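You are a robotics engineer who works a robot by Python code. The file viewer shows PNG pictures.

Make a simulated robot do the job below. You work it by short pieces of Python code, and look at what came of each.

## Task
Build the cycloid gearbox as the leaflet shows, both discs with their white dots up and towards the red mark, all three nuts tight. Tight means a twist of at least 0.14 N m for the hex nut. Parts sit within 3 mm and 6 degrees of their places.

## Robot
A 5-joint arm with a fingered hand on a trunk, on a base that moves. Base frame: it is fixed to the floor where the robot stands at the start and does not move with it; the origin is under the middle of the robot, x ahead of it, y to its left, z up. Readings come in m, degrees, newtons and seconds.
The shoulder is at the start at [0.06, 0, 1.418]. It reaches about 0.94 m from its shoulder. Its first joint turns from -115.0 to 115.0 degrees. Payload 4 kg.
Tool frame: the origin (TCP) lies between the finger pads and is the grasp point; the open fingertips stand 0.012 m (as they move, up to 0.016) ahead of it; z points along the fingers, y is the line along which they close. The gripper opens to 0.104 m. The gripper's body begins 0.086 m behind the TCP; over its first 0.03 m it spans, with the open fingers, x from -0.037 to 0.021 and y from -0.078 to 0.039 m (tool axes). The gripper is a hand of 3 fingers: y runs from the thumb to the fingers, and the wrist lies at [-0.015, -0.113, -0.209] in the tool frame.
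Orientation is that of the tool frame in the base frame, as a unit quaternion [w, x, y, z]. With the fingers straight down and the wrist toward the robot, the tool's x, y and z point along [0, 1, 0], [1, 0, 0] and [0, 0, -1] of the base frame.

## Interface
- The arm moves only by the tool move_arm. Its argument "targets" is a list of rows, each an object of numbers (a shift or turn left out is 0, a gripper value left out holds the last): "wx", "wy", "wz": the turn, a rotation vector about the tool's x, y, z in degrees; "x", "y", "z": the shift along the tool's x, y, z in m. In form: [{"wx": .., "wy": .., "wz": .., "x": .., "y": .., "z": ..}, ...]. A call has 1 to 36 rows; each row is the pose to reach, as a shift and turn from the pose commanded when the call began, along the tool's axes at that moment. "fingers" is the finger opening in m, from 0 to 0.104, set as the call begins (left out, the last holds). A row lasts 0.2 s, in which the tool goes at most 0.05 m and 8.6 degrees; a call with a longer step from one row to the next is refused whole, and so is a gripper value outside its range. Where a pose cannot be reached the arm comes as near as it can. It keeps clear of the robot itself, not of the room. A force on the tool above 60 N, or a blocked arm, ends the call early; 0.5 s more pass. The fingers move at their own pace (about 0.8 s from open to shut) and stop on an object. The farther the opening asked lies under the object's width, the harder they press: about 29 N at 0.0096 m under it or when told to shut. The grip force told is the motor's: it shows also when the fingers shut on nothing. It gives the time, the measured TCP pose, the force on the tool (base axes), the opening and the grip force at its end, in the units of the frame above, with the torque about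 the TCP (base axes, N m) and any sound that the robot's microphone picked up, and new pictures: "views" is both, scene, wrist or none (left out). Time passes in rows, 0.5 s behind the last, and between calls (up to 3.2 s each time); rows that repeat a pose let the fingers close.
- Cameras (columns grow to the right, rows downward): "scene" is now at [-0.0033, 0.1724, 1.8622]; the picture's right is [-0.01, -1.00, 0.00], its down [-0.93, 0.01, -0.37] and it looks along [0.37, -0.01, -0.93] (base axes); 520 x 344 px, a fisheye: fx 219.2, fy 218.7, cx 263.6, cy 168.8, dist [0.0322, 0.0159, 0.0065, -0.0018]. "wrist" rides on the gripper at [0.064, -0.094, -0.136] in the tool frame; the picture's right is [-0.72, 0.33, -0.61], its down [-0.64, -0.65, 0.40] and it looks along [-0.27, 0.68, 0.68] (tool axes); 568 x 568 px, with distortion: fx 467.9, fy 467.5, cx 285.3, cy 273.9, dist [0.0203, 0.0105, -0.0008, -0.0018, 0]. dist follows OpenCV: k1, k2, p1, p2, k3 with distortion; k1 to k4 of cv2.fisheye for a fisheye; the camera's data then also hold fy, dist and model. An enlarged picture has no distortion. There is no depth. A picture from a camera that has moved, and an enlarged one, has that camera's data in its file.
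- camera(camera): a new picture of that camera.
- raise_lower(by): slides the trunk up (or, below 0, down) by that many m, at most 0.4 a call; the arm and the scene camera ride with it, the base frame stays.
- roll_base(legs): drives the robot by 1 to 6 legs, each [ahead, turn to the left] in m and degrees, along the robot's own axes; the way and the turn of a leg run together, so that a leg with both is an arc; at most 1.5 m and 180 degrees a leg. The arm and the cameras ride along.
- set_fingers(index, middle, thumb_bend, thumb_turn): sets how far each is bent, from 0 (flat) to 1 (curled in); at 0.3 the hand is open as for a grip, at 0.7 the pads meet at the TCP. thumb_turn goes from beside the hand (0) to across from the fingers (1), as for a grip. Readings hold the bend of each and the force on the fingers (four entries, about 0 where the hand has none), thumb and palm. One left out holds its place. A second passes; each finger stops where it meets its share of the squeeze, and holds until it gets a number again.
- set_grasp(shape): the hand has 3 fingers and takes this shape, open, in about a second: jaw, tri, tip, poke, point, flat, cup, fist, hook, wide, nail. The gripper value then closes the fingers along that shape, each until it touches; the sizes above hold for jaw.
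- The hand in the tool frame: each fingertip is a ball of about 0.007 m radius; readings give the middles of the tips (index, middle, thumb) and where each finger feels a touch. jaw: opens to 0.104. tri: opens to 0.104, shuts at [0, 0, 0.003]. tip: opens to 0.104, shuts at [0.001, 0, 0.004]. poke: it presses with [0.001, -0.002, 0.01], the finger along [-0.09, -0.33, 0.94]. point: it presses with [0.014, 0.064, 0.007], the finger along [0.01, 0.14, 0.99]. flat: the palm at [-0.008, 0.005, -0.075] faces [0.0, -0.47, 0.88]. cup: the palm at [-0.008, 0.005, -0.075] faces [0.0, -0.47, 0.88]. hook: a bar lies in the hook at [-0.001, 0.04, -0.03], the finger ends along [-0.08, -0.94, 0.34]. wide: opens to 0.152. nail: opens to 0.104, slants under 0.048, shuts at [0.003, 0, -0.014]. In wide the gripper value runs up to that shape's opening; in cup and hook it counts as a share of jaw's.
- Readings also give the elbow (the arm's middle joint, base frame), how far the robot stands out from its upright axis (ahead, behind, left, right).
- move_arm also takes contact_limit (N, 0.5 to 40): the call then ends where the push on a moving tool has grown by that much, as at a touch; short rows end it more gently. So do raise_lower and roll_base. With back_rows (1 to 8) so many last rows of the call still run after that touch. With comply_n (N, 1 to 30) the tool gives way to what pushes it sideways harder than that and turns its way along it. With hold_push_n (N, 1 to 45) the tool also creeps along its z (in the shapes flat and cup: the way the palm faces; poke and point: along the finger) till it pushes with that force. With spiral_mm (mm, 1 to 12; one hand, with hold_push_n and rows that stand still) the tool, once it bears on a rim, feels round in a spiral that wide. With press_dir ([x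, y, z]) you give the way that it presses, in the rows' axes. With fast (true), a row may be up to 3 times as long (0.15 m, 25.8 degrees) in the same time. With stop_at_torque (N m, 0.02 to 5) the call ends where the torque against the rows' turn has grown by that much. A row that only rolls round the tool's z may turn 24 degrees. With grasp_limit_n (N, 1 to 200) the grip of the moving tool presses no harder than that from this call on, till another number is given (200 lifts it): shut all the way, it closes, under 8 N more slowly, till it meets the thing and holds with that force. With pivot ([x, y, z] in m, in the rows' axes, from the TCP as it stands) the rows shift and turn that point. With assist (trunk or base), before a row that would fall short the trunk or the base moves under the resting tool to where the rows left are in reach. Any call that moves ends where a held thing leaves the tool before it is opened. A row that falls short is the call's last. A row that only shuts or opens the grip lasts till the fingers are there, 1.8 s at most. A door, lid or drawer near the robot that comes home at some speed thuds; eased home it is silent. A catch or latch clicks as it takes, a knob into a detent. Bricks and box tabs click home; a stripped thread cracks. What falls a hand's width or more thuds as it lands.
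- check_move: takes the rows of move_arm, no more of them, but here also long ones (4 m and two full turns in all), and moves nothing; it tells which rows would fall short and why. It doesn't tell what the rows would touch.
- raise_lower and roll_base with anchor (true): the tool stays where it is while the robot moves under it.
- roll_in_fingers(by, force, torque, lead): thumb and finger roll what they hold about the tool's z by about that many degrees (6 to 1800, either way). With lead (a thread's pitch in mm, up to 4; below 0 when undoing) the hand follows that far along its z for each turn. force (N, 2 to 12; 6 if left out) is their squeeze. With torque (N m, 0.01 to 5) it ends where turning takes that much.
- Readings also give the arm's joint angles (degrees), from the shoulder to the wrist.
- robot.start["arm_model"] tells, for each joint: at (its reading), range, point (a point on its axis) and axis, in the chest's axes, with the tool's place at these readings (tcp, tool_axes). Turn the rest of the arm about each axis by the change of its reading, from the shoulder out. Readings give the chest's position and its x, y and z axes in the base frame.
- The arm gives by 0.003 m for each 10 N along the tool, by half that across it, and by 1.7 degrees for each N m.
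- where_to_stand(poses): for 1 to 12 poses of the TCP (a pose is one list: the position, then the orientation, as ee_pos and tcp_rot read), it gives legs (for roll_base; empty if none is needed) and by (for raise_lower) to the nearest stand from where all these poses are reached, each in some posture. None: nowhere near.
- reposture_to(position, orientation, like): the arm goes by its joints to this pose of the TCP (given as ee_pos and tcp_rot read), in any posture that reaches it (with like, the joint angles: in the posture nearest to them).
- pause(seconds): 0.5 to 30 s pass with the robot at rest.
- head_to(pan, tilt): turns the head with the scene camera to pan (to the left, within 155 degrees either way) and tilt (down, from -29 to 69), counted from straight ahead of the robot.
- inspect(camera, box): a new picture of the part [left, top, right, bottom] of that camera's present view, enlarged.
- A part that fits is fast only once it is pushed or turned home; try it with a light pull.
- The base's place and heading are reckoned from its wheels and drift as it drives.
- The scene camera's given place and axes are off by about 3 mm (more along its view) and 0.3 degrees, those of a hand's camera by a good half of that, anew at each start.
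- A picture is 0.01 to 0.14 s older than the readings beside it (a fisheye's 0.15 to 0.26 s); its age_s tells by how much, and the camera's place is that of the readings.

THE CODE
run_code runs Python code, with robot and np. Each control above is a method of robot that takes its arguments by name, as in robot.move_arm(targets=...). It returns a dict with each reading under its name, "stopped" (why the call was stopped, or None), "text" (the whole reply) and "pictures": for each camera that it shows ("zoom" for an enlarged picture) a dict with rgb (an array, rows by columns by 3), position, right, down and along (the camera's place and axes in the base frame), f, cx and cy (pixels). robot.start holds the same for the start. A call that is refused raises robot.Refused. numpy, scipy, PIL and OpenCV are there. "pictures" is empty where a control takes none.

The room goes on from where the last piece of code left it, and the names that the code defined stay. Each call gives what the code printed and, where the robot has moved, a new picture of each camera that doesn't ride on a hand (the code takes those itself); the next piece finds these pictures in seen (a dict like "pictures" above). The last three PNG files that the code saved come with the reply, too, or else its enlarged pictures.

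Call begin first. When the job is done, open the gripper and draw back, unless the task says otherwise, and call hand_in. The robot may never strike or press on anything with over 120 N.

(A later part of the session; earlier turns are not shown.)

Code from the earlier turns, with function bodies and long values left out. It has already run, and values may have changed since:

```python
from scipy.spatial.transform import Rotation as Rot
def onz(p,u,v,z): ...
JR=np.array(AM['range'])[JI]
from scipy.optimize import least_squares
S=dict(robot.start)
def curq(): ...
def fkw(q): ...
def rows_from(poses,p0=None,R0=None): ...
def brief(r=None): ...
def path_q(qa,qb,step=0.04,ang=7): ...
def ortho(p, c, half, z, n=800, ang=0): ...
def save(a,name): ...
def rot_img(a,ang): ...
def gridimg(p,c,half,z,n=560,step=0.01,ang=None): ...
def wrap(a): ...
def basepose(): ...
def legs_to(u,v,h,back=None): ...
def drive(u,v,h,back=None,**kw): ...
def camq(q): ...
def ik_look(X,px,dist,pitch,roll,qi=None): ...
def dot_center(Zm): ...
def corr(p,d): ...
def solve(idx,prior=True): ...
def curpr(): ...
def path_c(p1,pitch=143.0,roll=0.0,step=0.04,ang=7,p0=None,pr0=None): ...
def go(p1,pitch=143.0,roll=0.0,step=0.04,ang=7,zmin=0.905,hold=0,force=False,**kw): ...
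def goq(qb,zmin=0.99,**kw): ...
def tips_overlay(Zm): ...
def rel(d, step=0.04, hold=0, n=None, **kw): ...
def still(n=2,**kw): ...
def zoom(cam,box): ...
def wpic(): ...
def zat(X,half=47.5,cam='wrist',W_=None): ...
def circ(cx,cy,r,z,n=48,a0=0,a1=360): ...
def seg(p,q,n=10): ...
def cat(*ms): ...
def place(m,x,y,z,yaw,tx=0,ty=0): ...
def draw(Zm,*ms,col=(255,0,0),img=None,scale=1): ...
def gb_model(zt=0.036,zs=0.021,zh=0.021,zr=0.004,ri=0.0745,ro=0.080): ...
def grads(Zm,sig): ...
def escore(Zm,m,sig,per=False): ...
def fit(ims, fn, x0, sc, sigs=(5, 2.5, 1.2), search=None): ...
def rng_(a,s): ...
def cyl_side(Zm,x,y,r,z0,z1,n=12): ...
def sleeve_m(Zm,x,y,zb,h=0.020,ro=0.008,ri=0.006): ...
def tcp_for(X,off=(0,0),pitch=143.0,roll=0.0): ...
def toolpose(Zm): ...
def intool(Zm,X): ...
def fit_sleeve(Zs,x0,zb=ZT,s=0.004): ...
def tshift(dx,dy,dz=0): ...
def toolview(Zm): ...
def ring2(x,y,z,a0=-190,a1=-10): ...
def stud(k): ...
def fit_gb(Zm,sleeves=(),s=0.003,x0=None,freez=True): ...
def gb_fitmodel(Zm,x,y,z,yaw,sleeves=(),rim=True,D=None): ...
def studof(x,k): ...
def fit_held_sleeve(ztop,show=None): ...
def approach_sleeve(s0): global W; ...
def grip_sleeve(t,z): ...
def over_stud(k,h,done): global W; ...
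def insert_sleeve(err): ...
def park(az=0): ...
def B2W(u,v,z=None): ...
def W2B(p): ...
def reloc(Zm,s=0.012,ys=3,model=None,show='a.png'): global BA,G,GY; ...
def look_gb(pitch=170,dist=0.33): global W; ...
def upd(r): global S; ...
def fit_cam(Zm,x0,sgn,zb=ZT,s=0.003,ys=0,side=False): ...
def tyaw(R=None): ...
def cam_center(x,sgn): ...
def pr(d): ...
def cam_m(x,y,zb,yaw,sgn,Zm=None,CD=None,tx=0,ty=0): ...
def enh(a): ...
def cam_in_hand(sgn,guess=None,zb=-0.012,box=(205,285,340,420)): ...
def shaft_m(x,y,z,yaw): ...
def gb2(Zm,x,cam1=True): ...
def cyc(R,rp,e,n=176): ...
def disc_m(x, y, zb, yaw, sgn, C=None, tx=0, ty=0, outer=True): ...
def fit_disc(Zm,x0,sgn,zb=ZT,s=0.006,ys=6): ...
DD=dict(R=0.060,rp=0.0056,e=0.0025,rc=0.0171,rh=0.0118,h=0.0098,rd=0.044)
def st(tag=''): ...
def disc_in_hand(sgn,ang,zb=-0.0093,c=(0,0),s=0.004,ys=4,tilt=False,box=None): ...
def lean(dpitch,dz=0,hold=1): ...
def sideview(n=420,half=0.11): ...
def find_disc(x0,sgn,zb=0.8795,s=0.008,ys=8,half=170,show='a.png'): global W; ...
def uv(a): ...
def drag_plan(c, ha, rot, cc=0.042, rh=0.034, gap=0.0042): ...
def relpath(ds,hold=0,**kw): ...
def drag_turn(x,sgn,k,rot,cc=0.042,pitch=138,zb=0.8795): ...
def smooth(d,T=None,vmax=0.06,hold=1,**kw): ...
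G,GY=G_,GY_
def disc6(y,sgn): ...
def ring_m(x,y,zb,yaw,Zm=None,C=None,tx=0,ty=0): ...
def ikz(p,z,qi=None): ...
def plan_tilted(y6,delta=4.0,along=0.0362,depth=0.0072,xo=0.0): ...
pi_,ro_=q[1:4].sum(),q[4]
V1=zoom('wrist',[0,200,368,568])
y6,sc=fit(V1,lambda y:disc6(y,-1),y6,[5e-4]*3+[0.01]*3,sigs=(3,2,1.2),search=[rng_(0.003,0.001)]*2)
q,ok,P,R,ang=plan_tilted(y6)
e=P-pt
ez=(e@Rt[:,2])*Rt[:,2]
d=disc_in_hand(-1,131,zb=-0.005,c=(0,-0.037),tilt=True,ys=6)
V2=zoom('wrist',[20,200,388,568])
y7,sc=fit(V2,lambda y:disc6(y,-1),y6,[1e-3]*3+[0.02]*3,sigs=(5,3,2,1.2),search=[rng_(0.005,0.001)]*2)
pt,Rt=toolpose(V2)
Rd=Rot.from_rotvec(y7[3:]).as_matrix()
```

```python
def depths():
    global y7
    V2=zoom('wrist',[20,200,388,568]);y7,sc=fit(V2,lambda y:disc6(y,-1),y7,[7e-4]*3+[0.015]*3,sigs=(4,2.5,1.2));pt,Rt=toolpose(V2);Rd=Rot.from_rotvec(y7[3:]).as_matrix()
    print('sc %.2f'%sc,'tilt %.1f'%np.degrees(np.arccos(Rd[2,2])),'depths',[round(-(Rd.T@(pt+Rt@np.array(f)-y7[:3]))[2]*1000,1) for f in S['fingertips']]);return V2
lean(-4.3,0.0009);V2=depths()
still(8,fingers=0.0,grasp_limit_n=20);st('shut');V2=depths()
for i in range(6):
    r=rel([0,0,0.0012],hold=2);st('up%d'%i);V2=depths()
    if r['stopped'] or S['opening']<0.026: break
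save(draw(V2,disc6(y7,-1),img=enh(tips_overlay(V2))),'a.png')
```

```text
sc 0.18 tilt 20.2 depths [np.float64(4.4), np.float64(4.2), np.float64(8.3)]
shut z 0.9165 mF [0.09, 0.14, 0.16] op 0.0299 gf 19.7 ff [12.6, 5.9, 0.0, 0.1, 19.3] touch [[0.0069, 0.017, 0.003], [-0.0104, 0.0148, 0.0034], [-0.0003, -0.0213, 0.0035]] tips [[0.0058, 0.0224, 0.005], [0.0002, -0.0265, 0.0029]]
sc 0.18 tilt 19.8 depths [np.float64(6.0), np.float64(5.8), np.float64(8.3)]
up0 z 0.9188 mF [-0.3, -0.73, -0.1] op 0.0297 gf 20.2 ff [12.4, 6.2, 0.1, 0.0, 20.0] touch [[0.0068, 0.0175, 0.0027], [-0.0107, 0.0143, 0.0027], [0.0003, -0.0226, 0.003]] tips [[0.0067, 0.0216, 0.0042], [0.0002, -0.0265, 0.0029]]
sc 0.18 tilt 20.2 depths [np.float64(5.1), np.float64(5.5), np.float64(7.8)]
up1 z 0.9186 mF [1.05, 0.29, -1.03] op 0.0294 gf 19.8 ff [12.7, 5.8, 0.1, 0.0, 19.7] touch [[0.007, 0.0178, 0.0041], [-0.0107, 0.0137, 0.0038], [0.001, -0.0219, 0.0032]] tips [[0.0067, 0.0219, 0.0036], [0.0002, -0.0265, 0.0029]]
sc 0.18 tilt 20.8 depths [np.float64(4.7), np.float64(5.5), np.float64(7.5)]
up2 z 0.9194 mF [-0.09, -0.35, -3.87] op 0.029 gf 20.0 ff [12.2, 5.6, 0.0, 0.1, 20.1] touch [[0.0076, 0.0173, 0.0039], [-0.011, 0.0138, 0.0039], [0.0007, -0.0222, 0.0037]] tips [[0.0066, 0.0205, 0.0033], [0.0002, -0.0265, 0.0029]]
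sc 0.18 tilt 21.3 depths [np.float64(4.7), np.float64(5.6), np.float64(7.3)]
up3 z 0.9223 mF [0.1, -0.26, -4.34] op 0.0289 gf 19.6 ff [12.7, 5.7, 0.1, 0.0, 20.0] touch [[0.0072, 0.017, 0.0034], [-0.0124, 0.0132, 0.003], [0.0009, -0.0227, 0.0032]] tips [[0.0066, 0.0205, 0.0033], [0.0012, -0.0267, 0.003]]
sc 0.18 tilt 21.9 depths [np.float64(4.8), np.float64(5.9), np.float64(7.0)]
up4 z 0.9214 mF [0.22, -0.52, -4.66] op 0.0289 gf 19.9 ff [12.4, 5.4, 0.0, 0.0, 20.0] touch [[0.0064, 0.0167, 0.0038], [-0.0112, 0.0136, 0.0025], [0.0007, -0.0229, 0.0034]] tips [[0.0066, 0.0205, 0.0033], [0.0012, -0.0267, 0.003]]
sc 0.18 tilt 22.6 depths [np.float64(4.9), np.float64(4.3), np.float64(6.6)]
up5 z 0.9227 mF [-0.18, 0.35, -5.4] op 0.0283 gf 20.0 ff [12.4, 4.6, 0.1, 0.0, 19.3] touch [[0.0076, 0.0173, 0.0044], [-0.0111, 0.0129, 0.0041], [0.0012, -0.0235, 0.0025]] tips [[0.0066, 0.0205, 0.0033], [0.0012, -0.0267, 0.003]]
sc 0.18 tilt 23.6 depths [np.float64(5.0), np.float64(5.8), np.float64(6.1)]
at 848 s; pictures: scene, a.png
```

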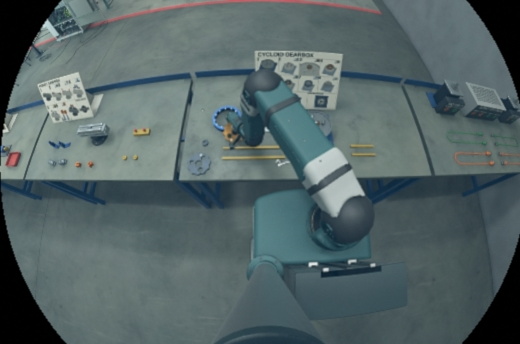

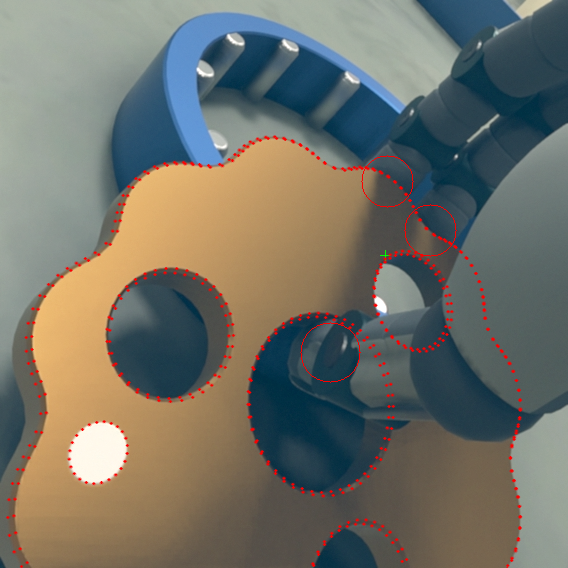

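```python
for i in range(6):
    r=rel([0,0,0.0012],hold=3);print('up',S['ee_pos'][2],S.get('mean force'),S['opening'],S['finger forces']);V2=depths()
    if r['stopped'] or S['opening']<0.026: break
save(draw(V2,disc6(y7,-1),img=enh(tips_overlay(V2))),'a.png');st()
```

```text
up 0.9237 [-0.29, -0.13, -5.85] 0.0282 [12.2, 4.7, 0.0, 0.1, 19.7, 0.1]
sc 0.18 tilt 24.2 depths [np.float64(5.1), np.float64(5.8), np.float64(5.8)]
up 0.9262 [-0.14, 0.3, -6.21] 0.0277 [12.0, 5.3, 0.0, 0.0, 20.4, 0.0]
sc 0.17 tilt 25.1 depths [np.float64(5.3), np.float64(5.8), np.float64(5.3)]
up 0.9263 [0.05, 0.2, -5.96] 0.0277 [11.9, 5.5, 0.0, 0.0, 20.3, 0.0]
sc 0.17 tilt 25.6 depths [np.float64(5.4), np.float64(5.8), np.float64(5.0)]
up 0.9286 [-0.04, 0.1, -6.14] 0.0279 [11.1, 5.5, 0.0, 0.1, 19.8, 0.0]
sc 0.18 tilt 26.5 depths [np.float64(5.3), np.float64(6.4), np.float64(4.1)]
up 0.9289 [-0.18, -0.3, -6.64] 0.0279 [11.2, 5.3, 0.0, 0.1, 20.0, 0.1]
sc 0.18 tilt 26.5 depths [np.float64(5.3), np.float64(6.5), np.float64(3.5)]
up 0.9316 [0.14, -0.2, -6.47] 0.0277 [11.8, 5.6, 0.0, 0.0, 20.7, 0.1]
sc 0.19 tilt 26.2 depths [np.float64(5.2), np.float64(6.3), np.float64(3.6)]
 z 0.9316 mF [0.14, -0.2, -6.47] op 0.0277 gf 19.6 ff [11.8, 5.6, 0.0, 0.0, 20.7] touch [[0.0057, 0.0174, 0.0035], [-0.0113, 0.013, 0.005], [0.0003, -0.0232, 0.0027]] tips [[0.0066, 0.0205, 0.0033], [0.0008, -0.0275, 0.0024]]
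at 854 s; pictures: scene, a.png
```

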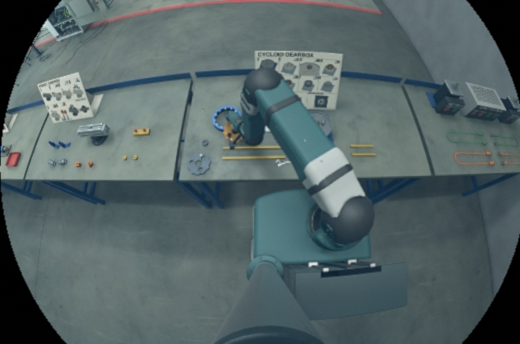

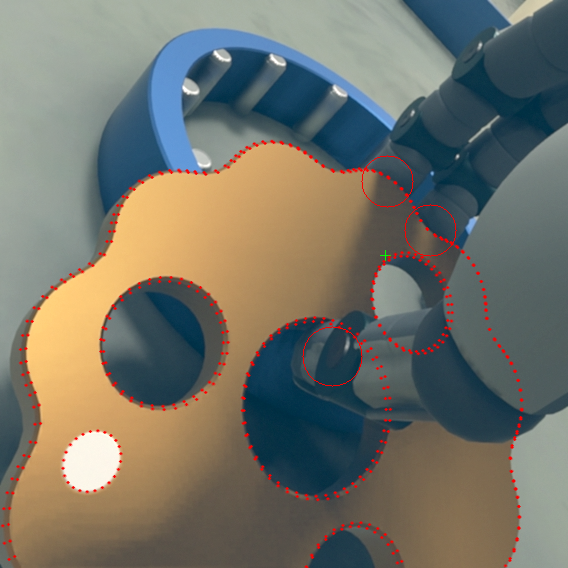

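```python
still(4,fingers=0.0,grasp_limit_n=26);V2=depths();st()
pt,Rt=toolpose(V2);Rd=Rot.from_rotvec(y7[3:]).as_matrix()
cT=Rt.T@(y7[:3]-Rd[:,2]*0.010-pt);nT=Rt.T@Rd[:,2];xT=Rt.T@Rd[:,0]   # underside centre, normal, dot in tool axes
def ik_obj(c,n,cT,nT,qi):
    def f(q):
        P,R=fkw(q);return np.r_[(P+R@cT-c)*10,R@nT-n]
    s=least_squares(f,qi,xtol=1e-13,ftol=1e-13,gtol=1e-14,x_scale=50);q=s.x
    return q,bool(np.linalg.norm(s.fun)<1e-3 and np.all(q>=JR[:,0]) and np.all(q<=JR[:,1]))
def objpath(cns,cT,nT,hold=1,**kw):
    # cns: list of (centre, normal), the first is where it is now
    q=curq();ps=[]
    for c,n in cns:
        q,ok=ik_obj(c,n/np.linalg.norm(n),cT,nT,q);assert ok;ps.append(fkw(q))
    r=upd(robot.move_arm(targets=rows_from(ps[1:]+[ps[-1]]*hold,*ps[0]),**kw))
    if r['stopped']: print('STOP',r['stopped'])
    return r
c0=pt+Rt@cT;n0=Rt@nT;low=c0[2]-0.057*np.hypot(*n0[:2]);print(W2B(c0),n0,low)
smooth([0,0,0.8975-low],vmax=0.01);V2=depths();st()
tgt=B2W(0.5165,0.20)
pt,Rt=toolpose(V2);c0=pt+Rt@cT
if S['opening']>0.02:
    smooth([*(tgt-c0[:2]),0],vmax=0.03);st()
    y7[:3]+=np.r_[tgt-c0[:2],0];pt,Rt=toolpose(zoom('wrist',[20,200,388,568]))
    y7=np.r_[pt+Rt@(cT+0.01*nT),Rot.from_matrix(Rt@np.c_[xT,np.cross(nT,xT),nT]).as_rotvec()];V2=depths()
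W=wpic();save(W['rgb'],'a.png')
```

```text
sc 0.18 tilt 26.1 depths [np.float64(5.1), np.float64(6.2), np.float64(4.0)]
 z 0.9316 mF [0.09, 0.02, -6.38] op 0.0259 gf 26.3 ff [14.4, 7.1, 0.0, 0.0, 24.8] touch [[0.0058, 0.017, 0.0045], [-0.0122, 0.0134, 0.0038], [-0.001, -0.0227, 0.0039]] tips [[0.0066, 0.0205, 0.0033], [-0.0008, -0.0274, 0.0028]]
[0.625  0.2482 0.9056] [-0.2464 -0.3647  0.8979] 0.880556497606879
sc 0.03 tilt 24.9 depths [np.float64(-9.2), np.float64(-6.0), np.float64(-8.4)]
 z 0.9492 mF None op 0.026 gf 25.9 ff [15.5, 7.1, 0.1, 0.0, 26.1] touch [[0.0059, 0.0174, 0.0045], [-0.0118, 0.0141, 0.0045], [-0.0001, -0.0215, 0.0034]] tips [[0.0066, 0.0205, 0.0033], [-0.0005, -0.027, 0.0025]]
 z 0.9494 mF None op 0.0259 gf 25.7 ff [16.6, 6.9, 0.1, 0.0, 26.6] touch [[0.007, 0.0167, 0.0041], [-0.0122, 0.0132, 0.0053], [0.0005, -0.0215, 0.003]] tips [[0.0069, 0.0205, 0.0046], [0.0011, -0.0266, 0.0028]]
sc 0.17 tilt 25.9 depths [np.float64(6.4), np.float64(6.0), np.float64(3.8)]
at 865 s; pictures: scene, a.png
```

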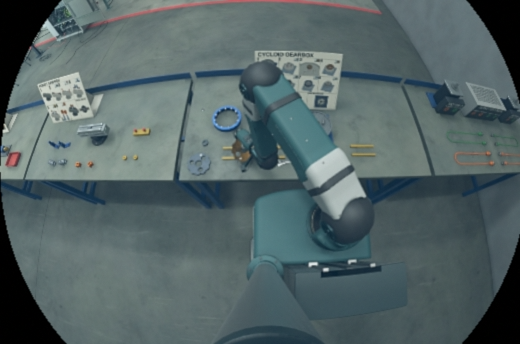

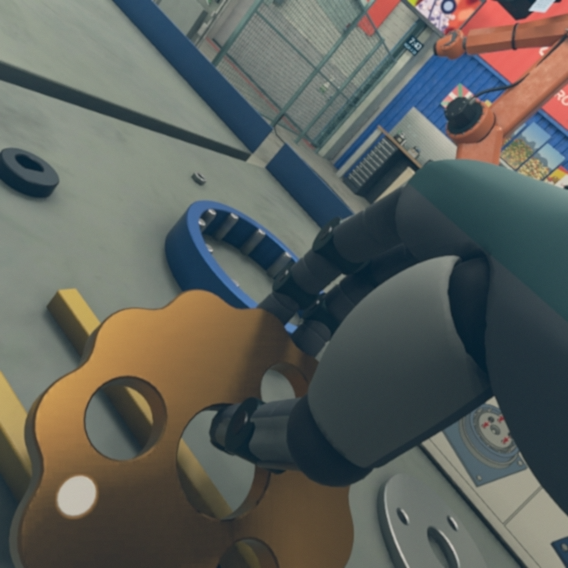

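```python
pt,Rt=toolpose(V2);Rd=Rot.from_rotvec(y7[3:]).as_matrix()
cT=Rt.T@(y7[:3]-Rd[:,2]*0.010-pt);nT=Rt.T@Rd[:,2];xT=Rt.T@Rd[:,0]
c0=pt+Rt@cT;n0=Rt@nT;th0=np.arccos(n0[2]);hd=n0[:2]/np.linalg.norm(n0[:2]);low0=c0[2]-0.057*np.sin(th0);print(W2B(c0),np.degrees(th0),low0)
cns=[]
for t in np.linspace(0,1,31):
    s=(1-np.cos(np.pi*t))/2;th=th0*(1-s);low=low0+(0.8935-low0)*min(1,3*s)
    cns.append((np.r_[c0[:2]+(tgt-c0[:2])*s,low+0.057*np.sin(th)],np.r_[hd*np.sin(th),np.cos(th)]))
r=objpath(cns,cT,nT,hold=2);st();print(curpr())
for i in range(8):
    if S.get('mean force',[0,0,-6])[2]>-1.0: break
    r=rel([0,0,-0.001],hold=2);st('dn')
save(wpic()['rgb'],'a.png')
```

```text
[0.5165 0.2014 0.9232] 25.901163194170095 0.8982930479071096
 z 0.9031 mF [-0.03, 0.14, -6.42] op 0.0254 gf 26.0 ff [17.2, 7.8, 0.0, 0.0, 26.1] touch [[0.0055, 0.0181, 0.0045], [-0.0122, 0.0143, 0.0038], [-0.0005, -0.0214, 0.0028]] tips [[0.0048, 0.0219, 0.0041], [0.0, -0.026, 0.0027]]
(np.float64(143.60000000000002), np.float64(0.8))
dn z 0.9031 mF [0.11, 0.12, -6.26] op 0.0254 gf 25.9 ff [17.0, 7.9, 0.1, 0.0, 26.0] touch [[0.0059, 0.0179, 0.0038], [-0.0122, 0.0142, 0.0048], [-0.0006, -0.0212, 0.0028]] tips [[0.0048, 0.0219, 0.0041], [0.0002, -0.0264, 0.0023]]
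dn z 0.9008 mF [-0.33, -0.17, -6.16] op 0.0254 gf 26.3 ff [17.0, 8.1, 0.0, 0.1, 25.9] touch [[0.0065, 0.0183, 0.0041], [-0.0116, 0.0143, 0.0049], [-0.0004, -0.0216, 0.003]] tips [[0.0048, 0.0219, 0.0041], [0.0002, -0.0264, 0.0023]]
dn z 0.8994 mF [0.49, 0.04, -5.36] op 0.0254 gf 26.0 ff [17.0, 8.0, 0.1, 0.0, 25.8] touch [[0.0062, 0.0183, 0.0046], [-0.012, 0.0136, 0.0042], [-0.0001, -0.0221, 0.0028]] tips [[0.0048, 0.0219, 0.0041], [0.0005, -0.0264, 0.003]]
dn z 0.9006 mF [0.2, -0.14, -5.37] op 0.0254 gf 25.7 ff [17.0, 8.1, 0.0, 0.1, 25.6] touch [[0.0052, 0.0176, 0.0037], [-0.0111, 0.0132, 0.0045], [-0.0005, -0.0229, 0.0026]] tips [[0.0048, 0.0219, 0.0041], [0.0005, -0.0264, 0.003]]
dn z 0.9 mF [-0.91, 0.57, -4.2] op 0.0255 gf 26.1 ff [15.7, 8.5, 0.0, 0.0, 24.8] touch [[0.0054, 0.0178, 0.0034], [-0.012, 0.0139, 0.0045], [-0.0018, -0.0216, 0.0031]] tips [[0.006, 0.0215, 0.0039], [-0.0011, -0.0259, 0.0027]]
dn z 0.8998 mF [-0.96, -0.04, -3.37] op 0.0255 gf 26.0 ff [15.5, 8.6, 0.0, 0.0, 25.2] touch [[0.006, 0.0177, 0.0041], [-0.012, 0.014, 0.0053], [-0.0017, -0.0226, 0.003]] tips [[0.006, 0.0215, 0.0039], [-0.0011, -0.0259, 0.0027]]
dn z 0.8995 mF [-1.93, -0.56, 0.11] op 0.0255 gf 26.7 ff [15.4, 8.5, 0.1, 0.0, 25.6] touch [[0.0061, 0.0182, 0.0049], [-0.0125, 0.0139, 0.0051], [-0.0008, -0.0218, 0.0028]] tips [[0.006, 0.0215, 0.0039], [-0.0011, -0.0259, 0.0027]]
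at 877 s; pictures: scene, a.png
```

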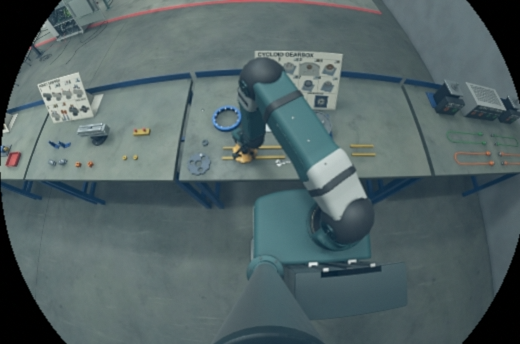

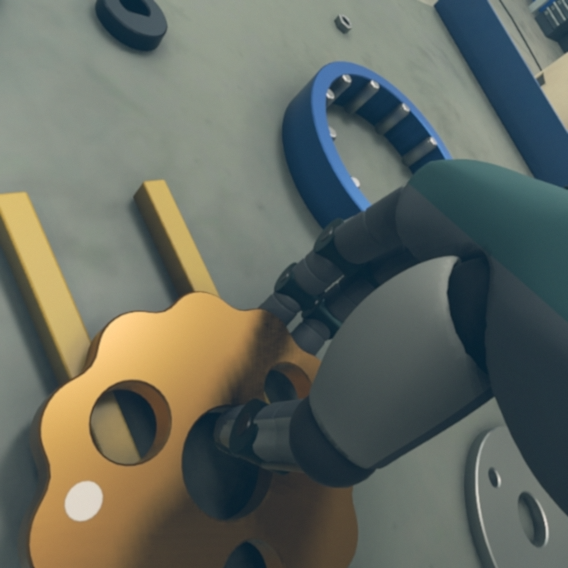

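```python
still(4,fingers=0.05);r=rel([0,0,0.04],step=0.008)
upd(robot.set_grasp(shape='wide'));still(4,fingers=0.126)
r=go(np.r_[tgt,0.96],zmin=0.93)
ZR=0.8905
x,sc,Zd=find_disc(np.r_[tgt,GY+162],-1,zb=ZR,half=200)
y,sc=fit(Zd,lambda y:disc_m(y[0],y[1],y[3],y[2],-1),[*x,ZR],[3e-4,3e-4,0.3,5e-4],sigs=(2,1.2));print(W2B(y[:2]),y[2]-GY,y[3],sc,tyaw()-GY)
save(W['rgb'],'b.png')
```

```text
disc [0.5192 0.2011] dot 164.2 sc 0.25
[0.5191 0.2011] 164.19525000506192 0.890703814529665 0.2599795089579385 32.918284736165575
at 885 s; pictures: scene, a.png, b.png
```

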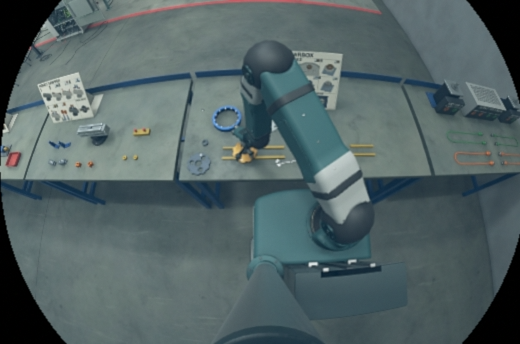

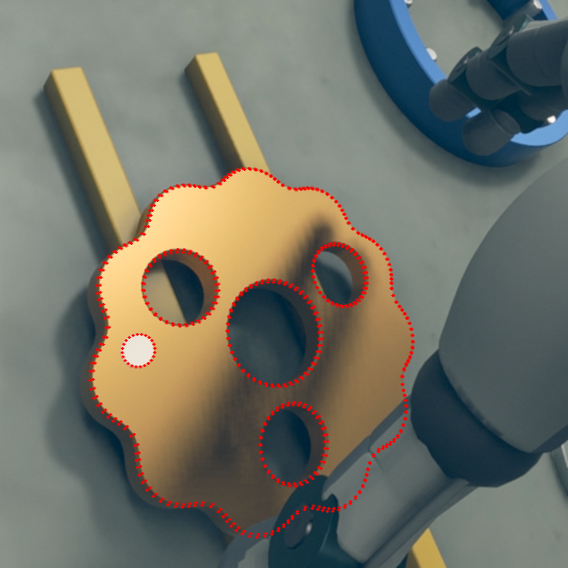

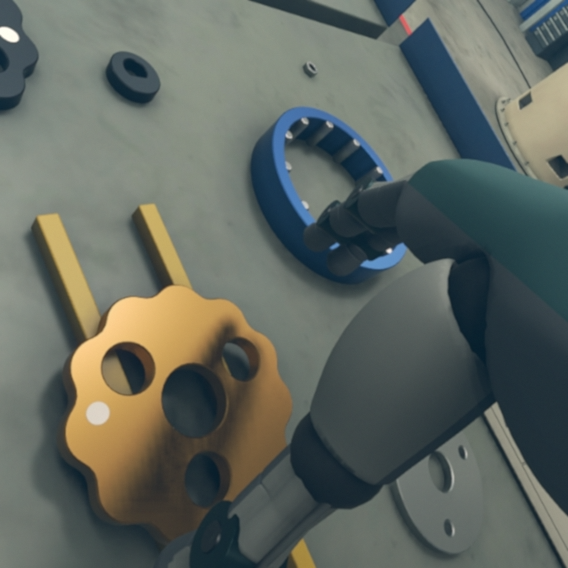

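```python
def stand_for(u,v,yaw,us=0.14,off=(0,0),h=0.0):
    # robot centre (bench) so that the tool point 'off' is over (u,v) with this yaw; us = shoulder's u
    d=uv(yaw);l=uv(yaw+90);p=np.array([u,v])-l*(off[0]+0.015)-d*off[1]
    r_=(p[0]-us)/d[0];sh=p-d*r_
    return sh-0.06*uv(h),r_
def chest_off():
    b=basepose();c=W2B(S['chest position']);return c[:2]-b[:2]
def goto_stand(p,h=0.0,tol=0.008):
    p=np.array(p)-chest_off();b=basepose()
    if np.linalg.norm(p-b[:2])>tol: drive(p[0],p[1],h,back=False if abs(p[1]-b[1])>0.03 else None)
DO=np.r_[W2B(y[:2]),y[2]-GY]
p,r_=stand_for(DO[0],DO[1],DO[2]-155.5,0.135,(-0.002,0));print(p,r_)
park(0);goto_stand(p)
Zg=look_gb();reloc(Zg,s=0.015);print(basepose())
r=go(B2W(0.58,0.12,1.05),zmin=0.99)
r=go(B2W(DO[0],DO[1],0.96),zmin=0.93)
x,sc,Zd=find_disc(np.r_[B2W(*DO[:2]),GY+DO[2]],-1,zb=ZR,half=200);print(x[2]-tyaw())
```

```text
[0.075  0.1292] 0.3905574010691965
legs [[0.0, 91.823], [0.19, 0.0], [0.0, -90.905]]
base [0.0665 0.1237 2.6823] None
reloc [-1.884  -3.3807] 0.9515911685473029 0.21046449615917934
[0.0741 0.1356 1.8307]
disc [0.5239 0.2029] dot 163.3 sc 0.26
156.40214213446563
at 905 s; pictures: scene, a.png
```

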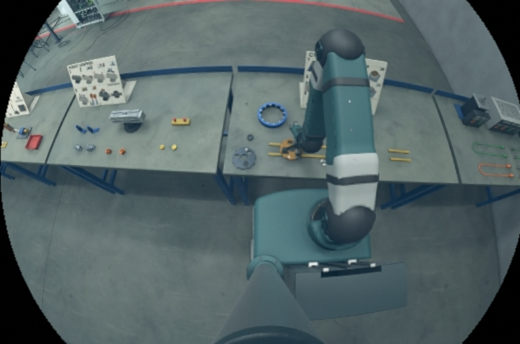

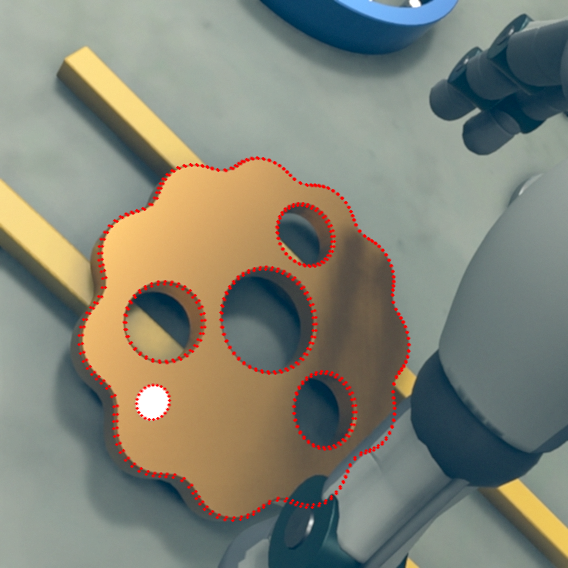

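```python
def rim_depths(d):
    out=[]
    for f in S['fingertips']:
        R=Rot.from_rotvec(np.radians([*d['tilt'],0])).as_matrix();X=np.array([f[0]-d['c'][0],-(f[1]-d['c'][1]),-f[2]-(d['zb']+DD['h'])]);out.append(round(float(-(R.T@X)[2]*1000),1))
    return out
GO=np.array([-0.0015,0.0005])
r=go(tcp_for([*x[:2],0.922],GO),zmin=0.90)
Zd=zoom('wrist',[0,130,438,568]);y,sc=fit(Zd,lambda y:disc_m(y[0],y[1],y[3],y[2],-1),[*x,ZR],[5e-4,5e-4,0.5,5e-4],sigs=(3.5,2,1.2),search=[rng_(0.003,0.001)]*2);t=intool(Zd,[*y[:2],y[3]+DD['h']]);print(y,sc,t)
r=rel(tshift(*(t[:2]-GO)));r=rel([0,0,-(t[2]+0.0055-0.003)],step=0.002,contact_limit=4);st('pre')
still(8,fingers=0.07,grasp_limit_n=20);st('shut')
d=disc_in_hand(-1,156,zb=-0.0075,tilt=True);print(rim_depths(d))
for i in range(5):
    r=rel([0,0,0.0012],hold=2);print('up',S['ee_pos'][2],S.get('mean force'),S['opening'],S['finger forces'])
    d=disc_in_hand(-1,d['ang'],zb=d['zb'],c=d['c'],tilt=True,s=0.0012,ys=0);print(rim_depths(d))
    if r['stopped'] or S['opening']<0.095: break
save(d['im'],'a.png');st()
```

```text
[  0.3707   0.3831 187.7429   0.8906] 0.20568272150976358 [-0.003   0.0014  0.0215]
pre z 0.8977 mF None op 0.1256 gf 0.1 ff [0.1, 0.0, 0.0, 0.0, 0.0] touch None tips [[0.0052, 0.0702, -0.0036], [-0.0004, -0.0703, -0.0038]]
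shut z 0.9004 mF [0.58, 0.29, 2.99] op 0.0977 gf 20.1 ff [13.4, 5.7, 0.0, 0.0, 19.4] touch [[0.0065, 0.0551, -0.0016], [-0.0084, 0.0519, 0.0043], [0.0004, -0.0543, -0.0017]] tips [[0.0074, 0.0598, 0.0019], [-0.0006, -0.0601, 0.0017]]
disc c [ 0.59 -0.77] ang 156.15 sc 0.18 zb -8.65 tilt [-0.28  0.17]
[3.3, 5.6, 2.6]
up 0.9006 [0.1, 0.18, 1.35] 0.0978 [13.3, 5.7, 0.1, 0.1, 19.2, 0.1]
disc c [ 0.62 -0.75] ang 156.15 sc 0.18 zb -8.94 tilt [-0.26  0.2 ]
[3.0, 5.3, 2.3]
up 0.8996 [0.36, 0.45, -1.81] 0.0978 [14.5, 5.7, 0.1, 0.0, 20.3, 0.0]
disc c [ 0.66 -0.84] ang 156.19 sc 0.18 zb -9.23 tilt [-0.24  0.17]
[2.7, 4.9, 2.0]
up 0.8997 [-0.22, -0.21, -5.47] 0.0982 [14.7, 6.2, 0.1, 0.0, 20.5, 0.0]
disc c [ 0.46 -0.99] ang 155.73 sc 0.18 zb -9.22 tilt [-0.48  0.17]
[3.0, 4.9, 1.8]
up 0.9011 [0.04, -0.17, -6.02] 0.0984 [13.6, 6.4, 0.0, 0.1, 19.0, 0.1]
disc c [ 0.45 -0.97] ang 155.72 sc 0.18 zb -9.36 tilt [-0.57 -0.79]
[3.2, 4.6, 1.5]
up 0.9107 [2.33, 2.7, 9.27] 0.092 [9.3, 3.3, 0.0, 0.0, 15.7, 0.0]
disc c [ 2.14 -3.03] ang 154.89 sc 0.03 zb -9.28 tilt [-0.54 -0.59]
[6.7, 4.6, 4.8]
 z 0.9107 mF [2.33, 2.7, 9.27] op 0.092 gf 19.7 ff [9.3, 3.3, 0.0, 0.0, 15.7] touch [[0.0059, 0.0453, 0.0008], [-0.0091, 0.043, 0.005], [-0.0001, -0.0469, 0.0107]] tips [[0.0057, 0.0512, 0.0056], [-0.0021, -0.045, 0.0047]]
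at 917 s; pictures: scene, a.png
```

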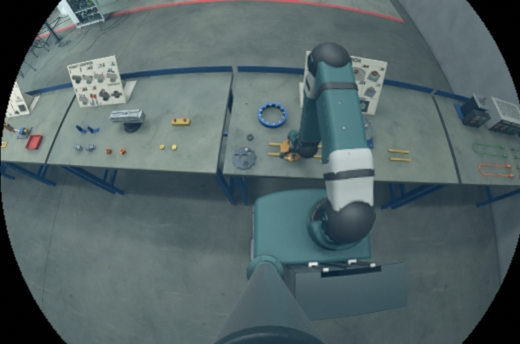

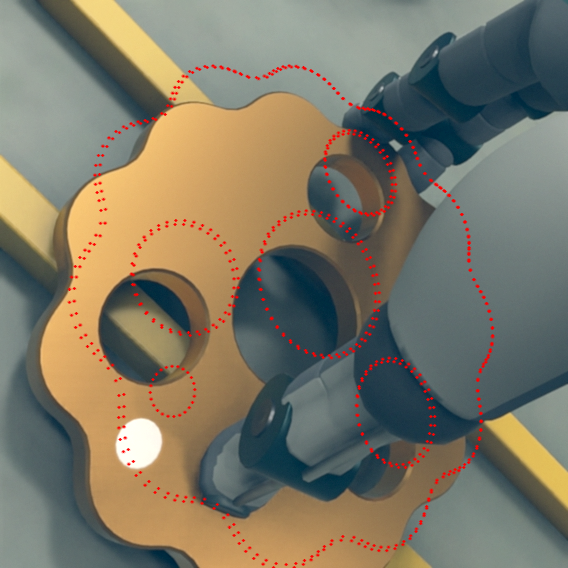

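```python
still(4,fingers=0.126);r=rel([0,0,0.025],step=0.005);st()
x,sc,Zd=find_disc(y[:3],-1,zb=ZR,half=220,show=None);print(x[2]-tyaw())
r=go(tcp_for([*x[:2],0.922],GO),142.3,zmin=0.90)
Zd=zoom('wrist',[0,130,438,568]);y,sc=fit(Zd,lambda y:disc_m(y[0],y[1],y[3],y[2],-1),[*x,ZR],[5e-4,5e-4,0.5,5e-4],sigs=(3.5,2,1.2),search=[rng_(0.003,0.001)]*2);pt,Rt=toolpose(Zd);e=np.r_[y[:2],y[3]+DD['h']]-(pt+Rt@np.r_[GO,0.002]);print(y,sc,e,y[2]-tyaw(Rt))
r=rel([e[0],e[1],0]);r=rel([0,0,e[2]-0.0095],step=0.002,contact_limit=4);st('pre')
still(8,fingers=0.07,grasp_limit_n=18);st('shut')
d=disc_in_hand(-1,y[2]-tyaw(Rt),zb=-0.003,tilt=True);print(rim_depths(d))
for i in range(7):
    r=rel([0,0,0.0012],hold=2);print('up',S['ee_pos'][2],S.get('mean force'),S['opening'],S['finger forces'])
    d=disc_in_hand(-1,d['ang'],zb=d['zb'],c=d['c'],tilt=True,s=0.0012,ys=0);print(rim_depths(d))
    if r['stopped'] or S['opening']<0.095 or min(rim_depths(d))<2.5: break
save(d['im'],'a.png');st()
```

```text
z 0.9308 mF None op 0.1264 gf 0.1 ff [0.0, 0.0, 0.0, 0.0, 0.0] touch None tips [[0.0068, 0.0686, -0.0035], [0.0006, -0.0707, -0.0036]]
disc [0.5107 0.2013] dot 163.0 sc 0.22
156.02709843424034
[  0.3619   0.3752 187.613    0.8917] 0.21996071485637378 [ 0.0004  0.0004 -0.0183] 156.0245065154529
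pre z 0.8929 mF None op 0.1264 gf 0.1 ff [0.0, 0.1, 0.0, 0.0, 0.1] touch None tips [[0.0068, 0.0686, -0.0035], [0.0006, -0.0707, -0.0036]]
shut z 0.8945 mF [-0.73, -1.39, 2.81] op 0.1015 gf 18.3 ff [12.1, 6.6, 0.0, 0.0, 17.9] touch [[0.0047, 0.0547, -0.0079], [-0.0101, 0.056, 0.0029], [0.0014, -0.053, -0.0066]] tips [[0.0062, 0.06, 0.0018], [-0.0008, -0.0596, 0.0012]]
disc c [-2.58  1.12] ang 154.65 sc 0.17 zb -3.41 tilt [0.28 0.34]
[7.8, 9.3, 7.9]
up 0.8954 [-0.27, -1.16, 1.67] 0.1014 [12.2, 7.1, 0.0, 0.0, 18.0, 0.0]
disc c [-2.03  0.98] ang 154.17 sc 0.17 zb -3.70 tilt [0.33 0.28]
[7.5, 8.5, 7.4]
up 0.8957 [-0.51, 0.2, -2.55] 0.1015 [12.7, 8.1, 0.0, 0.0, 16.8, 0.0]
disc c [-1.48  0.91] ang 153.90 sc 0.17 zb -4.34 tilt [0.2  0.35]
[7.0, 8.0, 6.8]
up 0.8947 [-0.79, 0.12, -5.04] 0.1013 [12.1, 8.6, 0.1, 0.1, 16.4, 0.0]
disc c [-2.06  0.89] ang 154.59 sc 0.16 zb -4.56 tilt [0.11 0.34]
[6.9, 7.9, 6.1]
up 0.8973 [0.06, -0.16, -6.06] 0.1013 [12.4, 8.4, 0.1, 0.0, 16.4, 0.1]
disc c [-2.29  0.92] ang 154.75 sc 0.16 zb -4.60 tilt [-0.11 -0.94]
[7.3, 9.0, 5.8]
up 0.897 [0.07, -0.34, -6.13] 0.1013 [12.2, 8.6, 0.0, 0.1, 16.2, 0.1]
disc c [-2.34  1.  ] ang 154.65 sc 0.15 zb -4.69 tilt [-0.15 -2.02]
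[7.4, 7.8, 5.7]
up 0.8995 [-0.01, 0.53, -5.65] 0.0994 [12.3, 9.1, 0.0, 0.1, 15.9, 0.0]
disc c [-2.2   0.73] ang 154.71 sc 0.15 zb -5.28 tilt [ 0.46 -2.52]
[6.2, 7.5, 5.9]
up 0.8999 [0.07, -0.05, -6.16] 0.0994 [12.1, 9.0, 0.0, 0.0, 16.0, 0.1]
disc c [-2.21  0.69] ang 154.61 sc 0.15 zb -5.48 tilt [ 0.31 -3.31]
[6.3, 7.3, 5.5]
 z 0.8999 mF [0.07, -0.05, -6.16] op 0.0994 gf 17.8 ff [12.1, 9.0, 0.0, 0.0, 16.0] touch [[0.0049, 0.0543, -0.005], [-0.0082, 0.0561, 0.0038], [0.0006, -0.0526, -0.0056]] tips [[0.0062, 0.06, 0.0018], [-0.0011, -0.0606, 0.0008]]
at 932 s; pictures: scene, a.png
```

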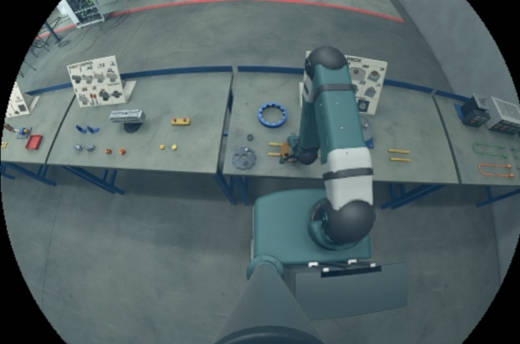

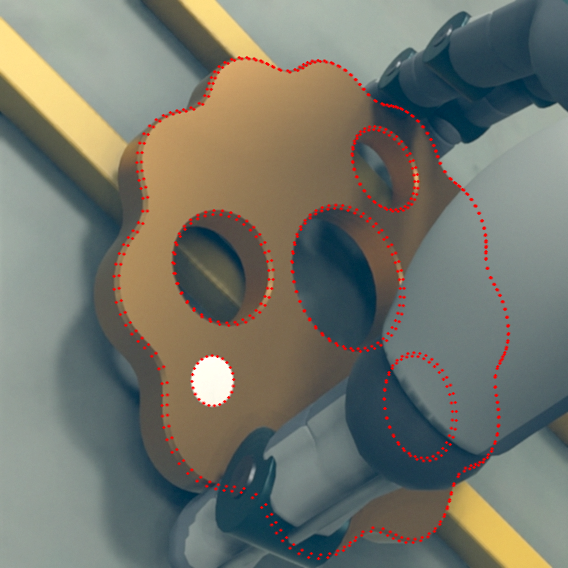

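```python
def chk(tag=''):
    global d
    print(tag,S['ee_pos'][2],S.get('mean force'),S['opening'],S['finger forces'],end=' ')
    d=disc_in_hand(SG,d['ang'],zb=d['zb'],c=d['c'],tilt=True,s=0.0012,ys=0);print('   depths',rim_depths(d))
SG=-1
def disc_in_hand(sgn,ang,zb=-0.0093,c=(0,0),s=0.004,ys=4,tilt=False,box=None,t0=None):
    box=box or ([60,190,420,550] if abs(c[1])<0.02 else ([20,220,368,568] if c[1]<0 else [140,130,450,440]))
    Zm=zoom('wrist',box);T=toolview(Zm);t0=(0,0) if t0 is None else t0
    x,sc=fit(T,lambda x:disc_m(x[0],x[1],zb,x[2],sgn,None,*t0),[c[0],-c[1],ang-90],[5e-4,5e-4,1],search=[rng_(s,0.0012)]*2+[rng_(ys,2)],sigs=(3.5,2));ex=(zb,*t0)
    if tilt:
        y,sc=fit(T,lambda y:disc_m(y[0],y[1],y[3],y[2],sgn,None,y[4],y[5]),[*x,zb,*t0],[4e-4,4e-4,0.3,6e-4,0.7,0.7],sigs=(4,2.5,1.5,1.0));x=y[:3];ex=y[3:]
    im=draw(T,disc_m(x[0],x[1],ex[0],x[2],sgn,None,ex[1],ex[2]),img=enh(T['rgb']))
    d=dict(c=np.array([x[0],-x[1]]),ang=wrap(x[2]+90),sc=sc,im=im,T=T,zb=ex[0],tilt=np.array(ex[1:]))
    print('disc c',np.round(d['c']*1000,2),'ang %.2f sc %.2f zb %.2f'%(d['ang'],sc,ex[0]*1000),'tilt',np.round(ex[1:],2));return d
def chk(tag='',s=0.0012):
    global d
    print(tag,S['ee_pos'][2],S.get('mean force'),S['opening'],S['finger forces'],end=' ')
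    d=disc_in_hand(SG,d['ang'],zb=d['zb'],c=d['c'],tilt=True,s=s,ys=0,t0=d['tilt']);print('   depths',rim_depths(d))
for i in range(4):
    r=rel([0,0,0.0015],hold=2);chk('up')
    if r['stopped'] or S['opening']<0.095 or min(rim_depths(d))<2.5: break
save(d['im'],'a.png');st()
```

```text
up 0.9015 [0.29, 0.18, -5.71] 0.0998 [13.4, 9.3, 0.0, 0.0, 16.7, 0.0] disc c [-2.12  0.38] ang 153.94 sc 0.14 zb -5.28 tilt [-0.02 -5.02]
   depths [7.1, 7.6, 5.4]
up 0.9021 [0.57, 0.11, -6.16] 0.0998 [12.8, 9.1, 0.1, 0.0, 16.0, 0.0] disc c [-2.16  0.4 ] ang 153.74 sc 0.14 zb -5.52 tilt [-0.11 -5.82]
   depths [7.0, 7.3, 5.1]
up 0.9038 [-0.35, 0.36, -6.25] 0.0998 [11.7, 8.8, 0.1, 0.0, 15.3, 0.1] disc c [-2.12  0.29] ang 153.91 sc 0.14 zb -5.95 tilt [-0.43 -7.21]
   depths [7.3, 7.0, 4.4]
up 0.9074 [-0.24, -0.14, -6.47] 0.0998 [11.6, 8.8, 0.0, 0.0, 15.2, 0.0] disc c [-2.14  0.27] ang 153.91 sc 0.15 zb -6.12 tilt [-0.55 -7.3 ]
   depths [7.2, 6.9, 4.1]
 z 0.9074 mF [-0.24, -0.14, -6.47] op 0.0998 gf 17.7 ff [11.6, 8.8, 0.0, 0.0, 15.2] touch [[0.0042, 0.055, -0.0027], [-0.0077, 0.0551, 0.004], [0.0018, -0.0525, -0.0041]] tips [[0.0061, 0.0589, 0.002], [0.0005, -0.0593, 0.0007]]
at 935 s; pictures: scene, a.png
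```

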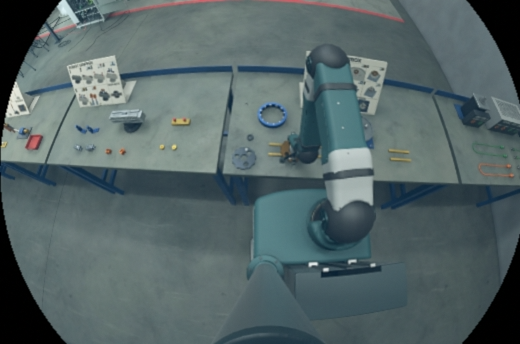

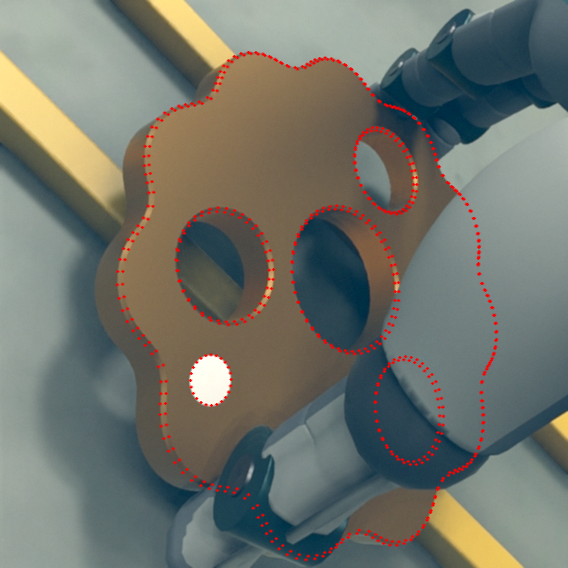

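```python
def setdown(maxn=24,step=0.001):
    for i in range(maxn):
        r=rel([0,0,-step],hold=2)
        if S.get('mean force',[0,0,-6])[2]>-1.5: break
    st('down')
def rim_grip(x0,sgn,GO,pitch=141.8,depth=0.0095,N=18,roll=0.0):
    global d,y,SG
    SG=sgn
    r=go(tcp_for([*x0[:2],0.922],GO,pitch,roll),pitch,roll,zmin=0.90)
    Zd=zoom('wrist',[0,130,438,568]);y,sc=fit(Zd,lambda y:disc_m(y[0],y[1],y[3],y[2],sgn),[*x0[:3],ZR],[5e-4,5e-4,0.5,5e-4],sigs=(3.5,2,1.2),search=[rng_(0.005,0.001)]*2+[rng_(3,1.5)]);pt,Rt=toolpose(Zd);e=np.r_[y[:2],y[3]+DD['h']]-(pt+Rt@np.r_[GO,0.002]);print(y,sc,e,y[2]-tyaw(Rt));assert sc>0.12
    r=rel([e[0],e[1],0]);r=rel([0,0,e[2]-depth],step=0.002,contact_limit=4);st('pre')
    still(8,fingers=0.07,grasp_limit_n=N);st('shut')
    d=disc_in_hand(sgn,y[2]-tyaw(Rt),zb=-0.003,tilt=True);print(rim_depths(d))
    for i in range(7):
        r=rel([0,0,0.0018],hold=2);chk('up')
        if r['stopped'] or S['opening']<0.095 or min(rim_depths(d))<2.5: break
    save(d['im'],'a.png');st()
setdown();still(4,fingers=0.126);r=rel([0,0,0.025],step=0.005)
rim_grip(y,-1,np.array([0.0012,0.0005]))
```

```text
down z 0.8968 mF [1.24, 0.47, -0.64] op 0.1005 gf 18.1 ff [11.9, 8.8, 0.0, 0.0, 15.6] touch [[0.0055, 0.0548, -0.0048], [-0.0088, 0.0545, 0.0044], [0.0001, -0.0528, -0.0036]] tips [[0.0061, 0.0589, 0.002], [-0.0007, -0.0598, 0.002]]
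[  0.36     0.3741 185.7718   0.8915] 0.22697903820907295 [-0.0008 -0.0025 -0.0185] 154.19315108990526
pre z 0.8925 mF None op 0.1282 gf 0.0 ff [0.1, 0.1, 0.1, 0.0, 0.0] touch None tips [[0.0063, 0.0691, -0.004], [0.0007, -0.0715, -0.0057]]
shut z 0.894 mF [1.33, 1.68, 4.51] op 0.1032 gf 18.2 ff [19.9, 4.6, 0.1, 0.0, 21.2] touch [[0.0073, 0.0537, -0.0055], [-0.0088, 0.0508, 0.0034], [0.0001, -0.0554, -0.0089]] tips [[0.0065, 0.0628, 0.0017], [0.0001, -0.0626, 0.0009]]
disc c [ 1.93 -0.93] ang 155.19 sc 0.18 zb -3.83 tilt [1.46 0.36]
[6.0, 8.3, 8.4]
up 0.8943 [1.76, 1.64, 3.49] 0.1034 [19.1, 4.6, 0.0, 0.0, 20.7, 0.0] disc c [ 1.92 -0.88] ang 155.24 sc 0.18 zb -4.09 tilt [1.45 0.36]
   depths [5.8, 8.1, 8.2]
up 0.8958 [1.43, 0.81, 1.26] 0.1034 [17.9, 4.7, 0.1, 0.0, 20.5, 0.0] disc c [ 1.78 -0.87] ang 155.32 sc 0.18 zb -4.55 tilt [1.48 0.33]
   depths [5.3, 7.6, 7.8]
up 0.8973 [0.61, 0.12, -2.76] 0.103 [16.6, 4.5, 0.1, 0.1, 19.9, 0.1] disc c [ 1.61 -1.12] ang 155.53 sc 0.18 zb -5.75 tilt [1.46 0.3 ]
   depths [4.5, 7.4, 6.5]
up 0.8983 [0.0, -0.97, -3.71] 0.1032 [15.1, 5.7, 0.0, 0.0, 20.4, 0.0] disc c [ 1.4 -0.5] ang 155.24 sc 0.18 zb -6.79 tilt [2.54 0.17]
   depths [2.6, 5.3, 6.3]
up 0.8998 [-0.3, -0.58, -3.79] 0.1039 [14.5, 6.1, 0.0, 0.0, 19.9, 0.0] disc c [ 1.48 -0.28] ang 155.25 sc 0.18 zb -7.37 tilt [3.09 0.05]
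   depths [0.3, 4.1, 6.7]
 z 0.8998 mF [-0.3, -0.58, -3.79] op 0.1039 gf 18.0 ff [14.5, 6.1, 0.0, 0.0, 19.9] touch [[0.0057, 0.0546, 0.0008], [-0.0091, 0.0512, 0.0047], [-0.0004, -0.0536, -0.0064]] tips [[0.0068, 0.0603, 0.0012], [0.0014, -0.0609, 0.001]]
at 958 s; pictures: scene, a.png
```

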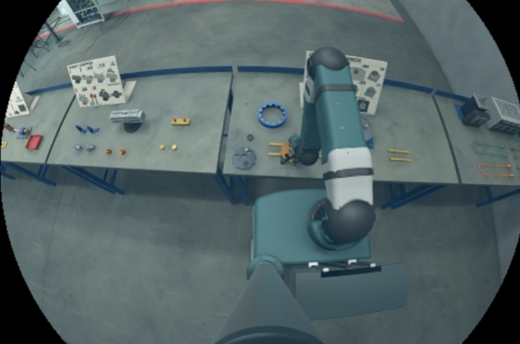

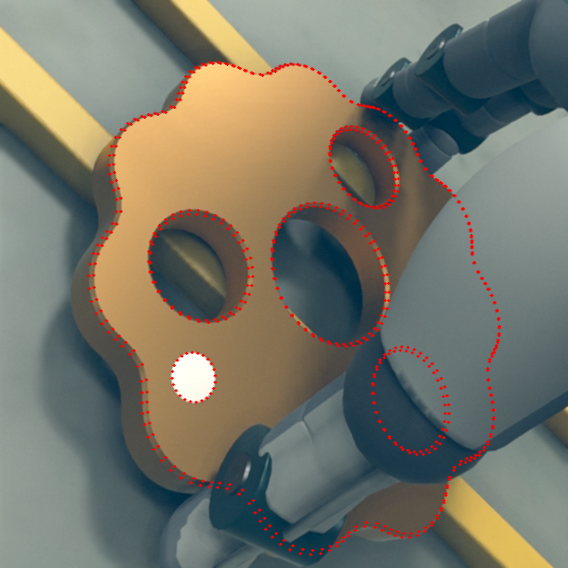

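```python
setdown();still(4,fingers=0.126);r=rel([0,0,0.04],step=0.005)
upd(robot.set_grasp(shape='jaw'));still(3,fingers=0.051)
r=go(np.r_[y[:2],0.96],zmin=0.93)
x,sc,Zd=find_disc(y[:3],-1,zb=ZR,half=200);DO=np.r_[W2B(x[:2]),x[2]-GY]
p,r_=stand_for(DO[0],DO[1],-28,0.135,(0,-0.037));print(p,r_)
park(0);goto_stand(p)
r=go(B2W(0.52,0.23,1.03),zmin=0.98);r=go(B2W(DO[0],DO[1],0.96),zmin=0.93)
x,sc,Zd=find_disc(np.r_[B2W(*DO[:2]),GY+DO[2]],-1,zb=ZR,half=200,s=0.014);print(x[2]-tyaw(),tyaw()-GY)
```

```text
down z 0.8995 mF [0.17, -0.09, -1.38] op 0.1035 gf 17.9 ff [14.9, 6.4, 0.0, 0.0, 18.7] touch [[0.006, 0.0552, -0.0001], [-0.0093, 0.0507, 0.0047], [-0.0002, -0.0535, -0.0067]] tips [[0.0068, 0.0603, 0.0012], [-0.0001, -0.0615, 0.001]]
disc [0.5091 0.1996] dot 162.3 sc 0.24
[0.075  0.3816] 0.45274904015389134
legs [[0.0, 88.286], [0.242, 0.0], [0.0, -90.116]]
base [0.0736 0.3766 1.3307] None
disc [0.5068 0.1982] dot 162.3 sc 0.23
190.54927777919474 -28.216622292453952
at 982 s; pictures: scene, a.png
```

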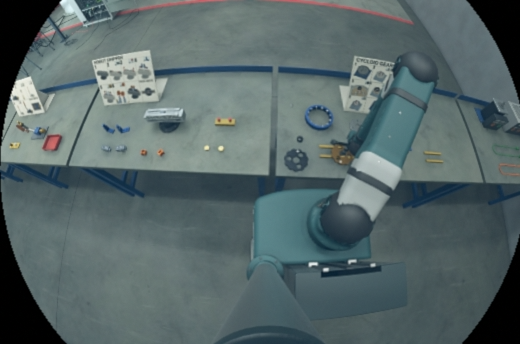

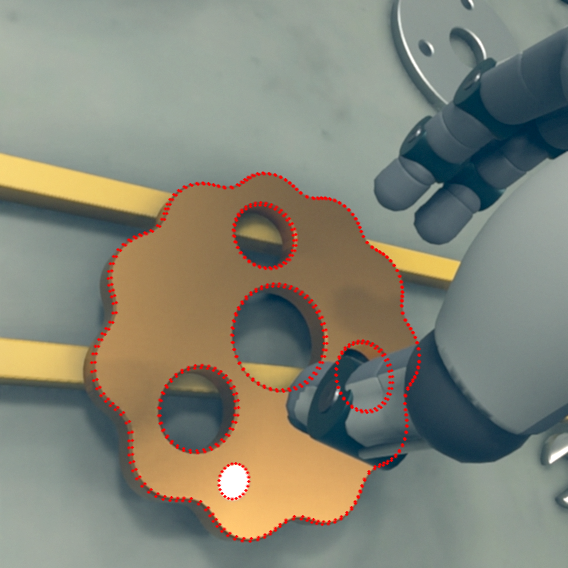

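```python
print(W2B(onz(Zd,100,360,ZR)),W2B(onz(Zd,100,181,ZR)))
GO=np.array([-0.001,-0.0362])
still(3,fingers=0.058)
r=go(tcp_for([*x[:2],0.92],(0,-0.036)),zmin=0.90)
r=rel([0,0,-0.0205],step=0.002,contact_limit=4);st()
du=np.r_[uv(GY),0]
r=rel(du*0.017,step=0.002,contact_limit=8);st();r=rel(-du*0.005);r=rel([0,0,0.025],step=0.005)
still(3,fingers=0.051)
x[:2]+=du[:2]*0.008
r=go(np.r_[x[:2],0.96],zmin=0.90)
x,sc,Zd=find_disc(x,-1,zb=ZR,half=200,s=0.006);print(x[2]-tyaw(),tyaw()-GY)
```

```text
[0.4968 0.2498 0.8905] [0.5509 0.2583 0.8905]
 z 0.8997 mF None op 0.0574 gf 0.1 ff [0.0, 0.0, 0.0, 0.0, 0.1] touch None tips [[0.0056, 0.0354, 0.0045], [0.0, -0.0374, 0.0028]]
 z 0.9012 mF None op 0.0591 gf 0.0 ff [0.0, 0.1, 0.1, 0.0, 1.9] touch [None, None, [0.0024, -0.0314, 0.0034]] tips [[0.0056, 0.0354, 0.0045], [0.0001, -0.0383, 0.003]]
disc [0.5111 0.2002] dot 162.6 sc 0.23
190.23604386103344 -27.648236810629328
at 994 s; pictures: scene, a.png
```

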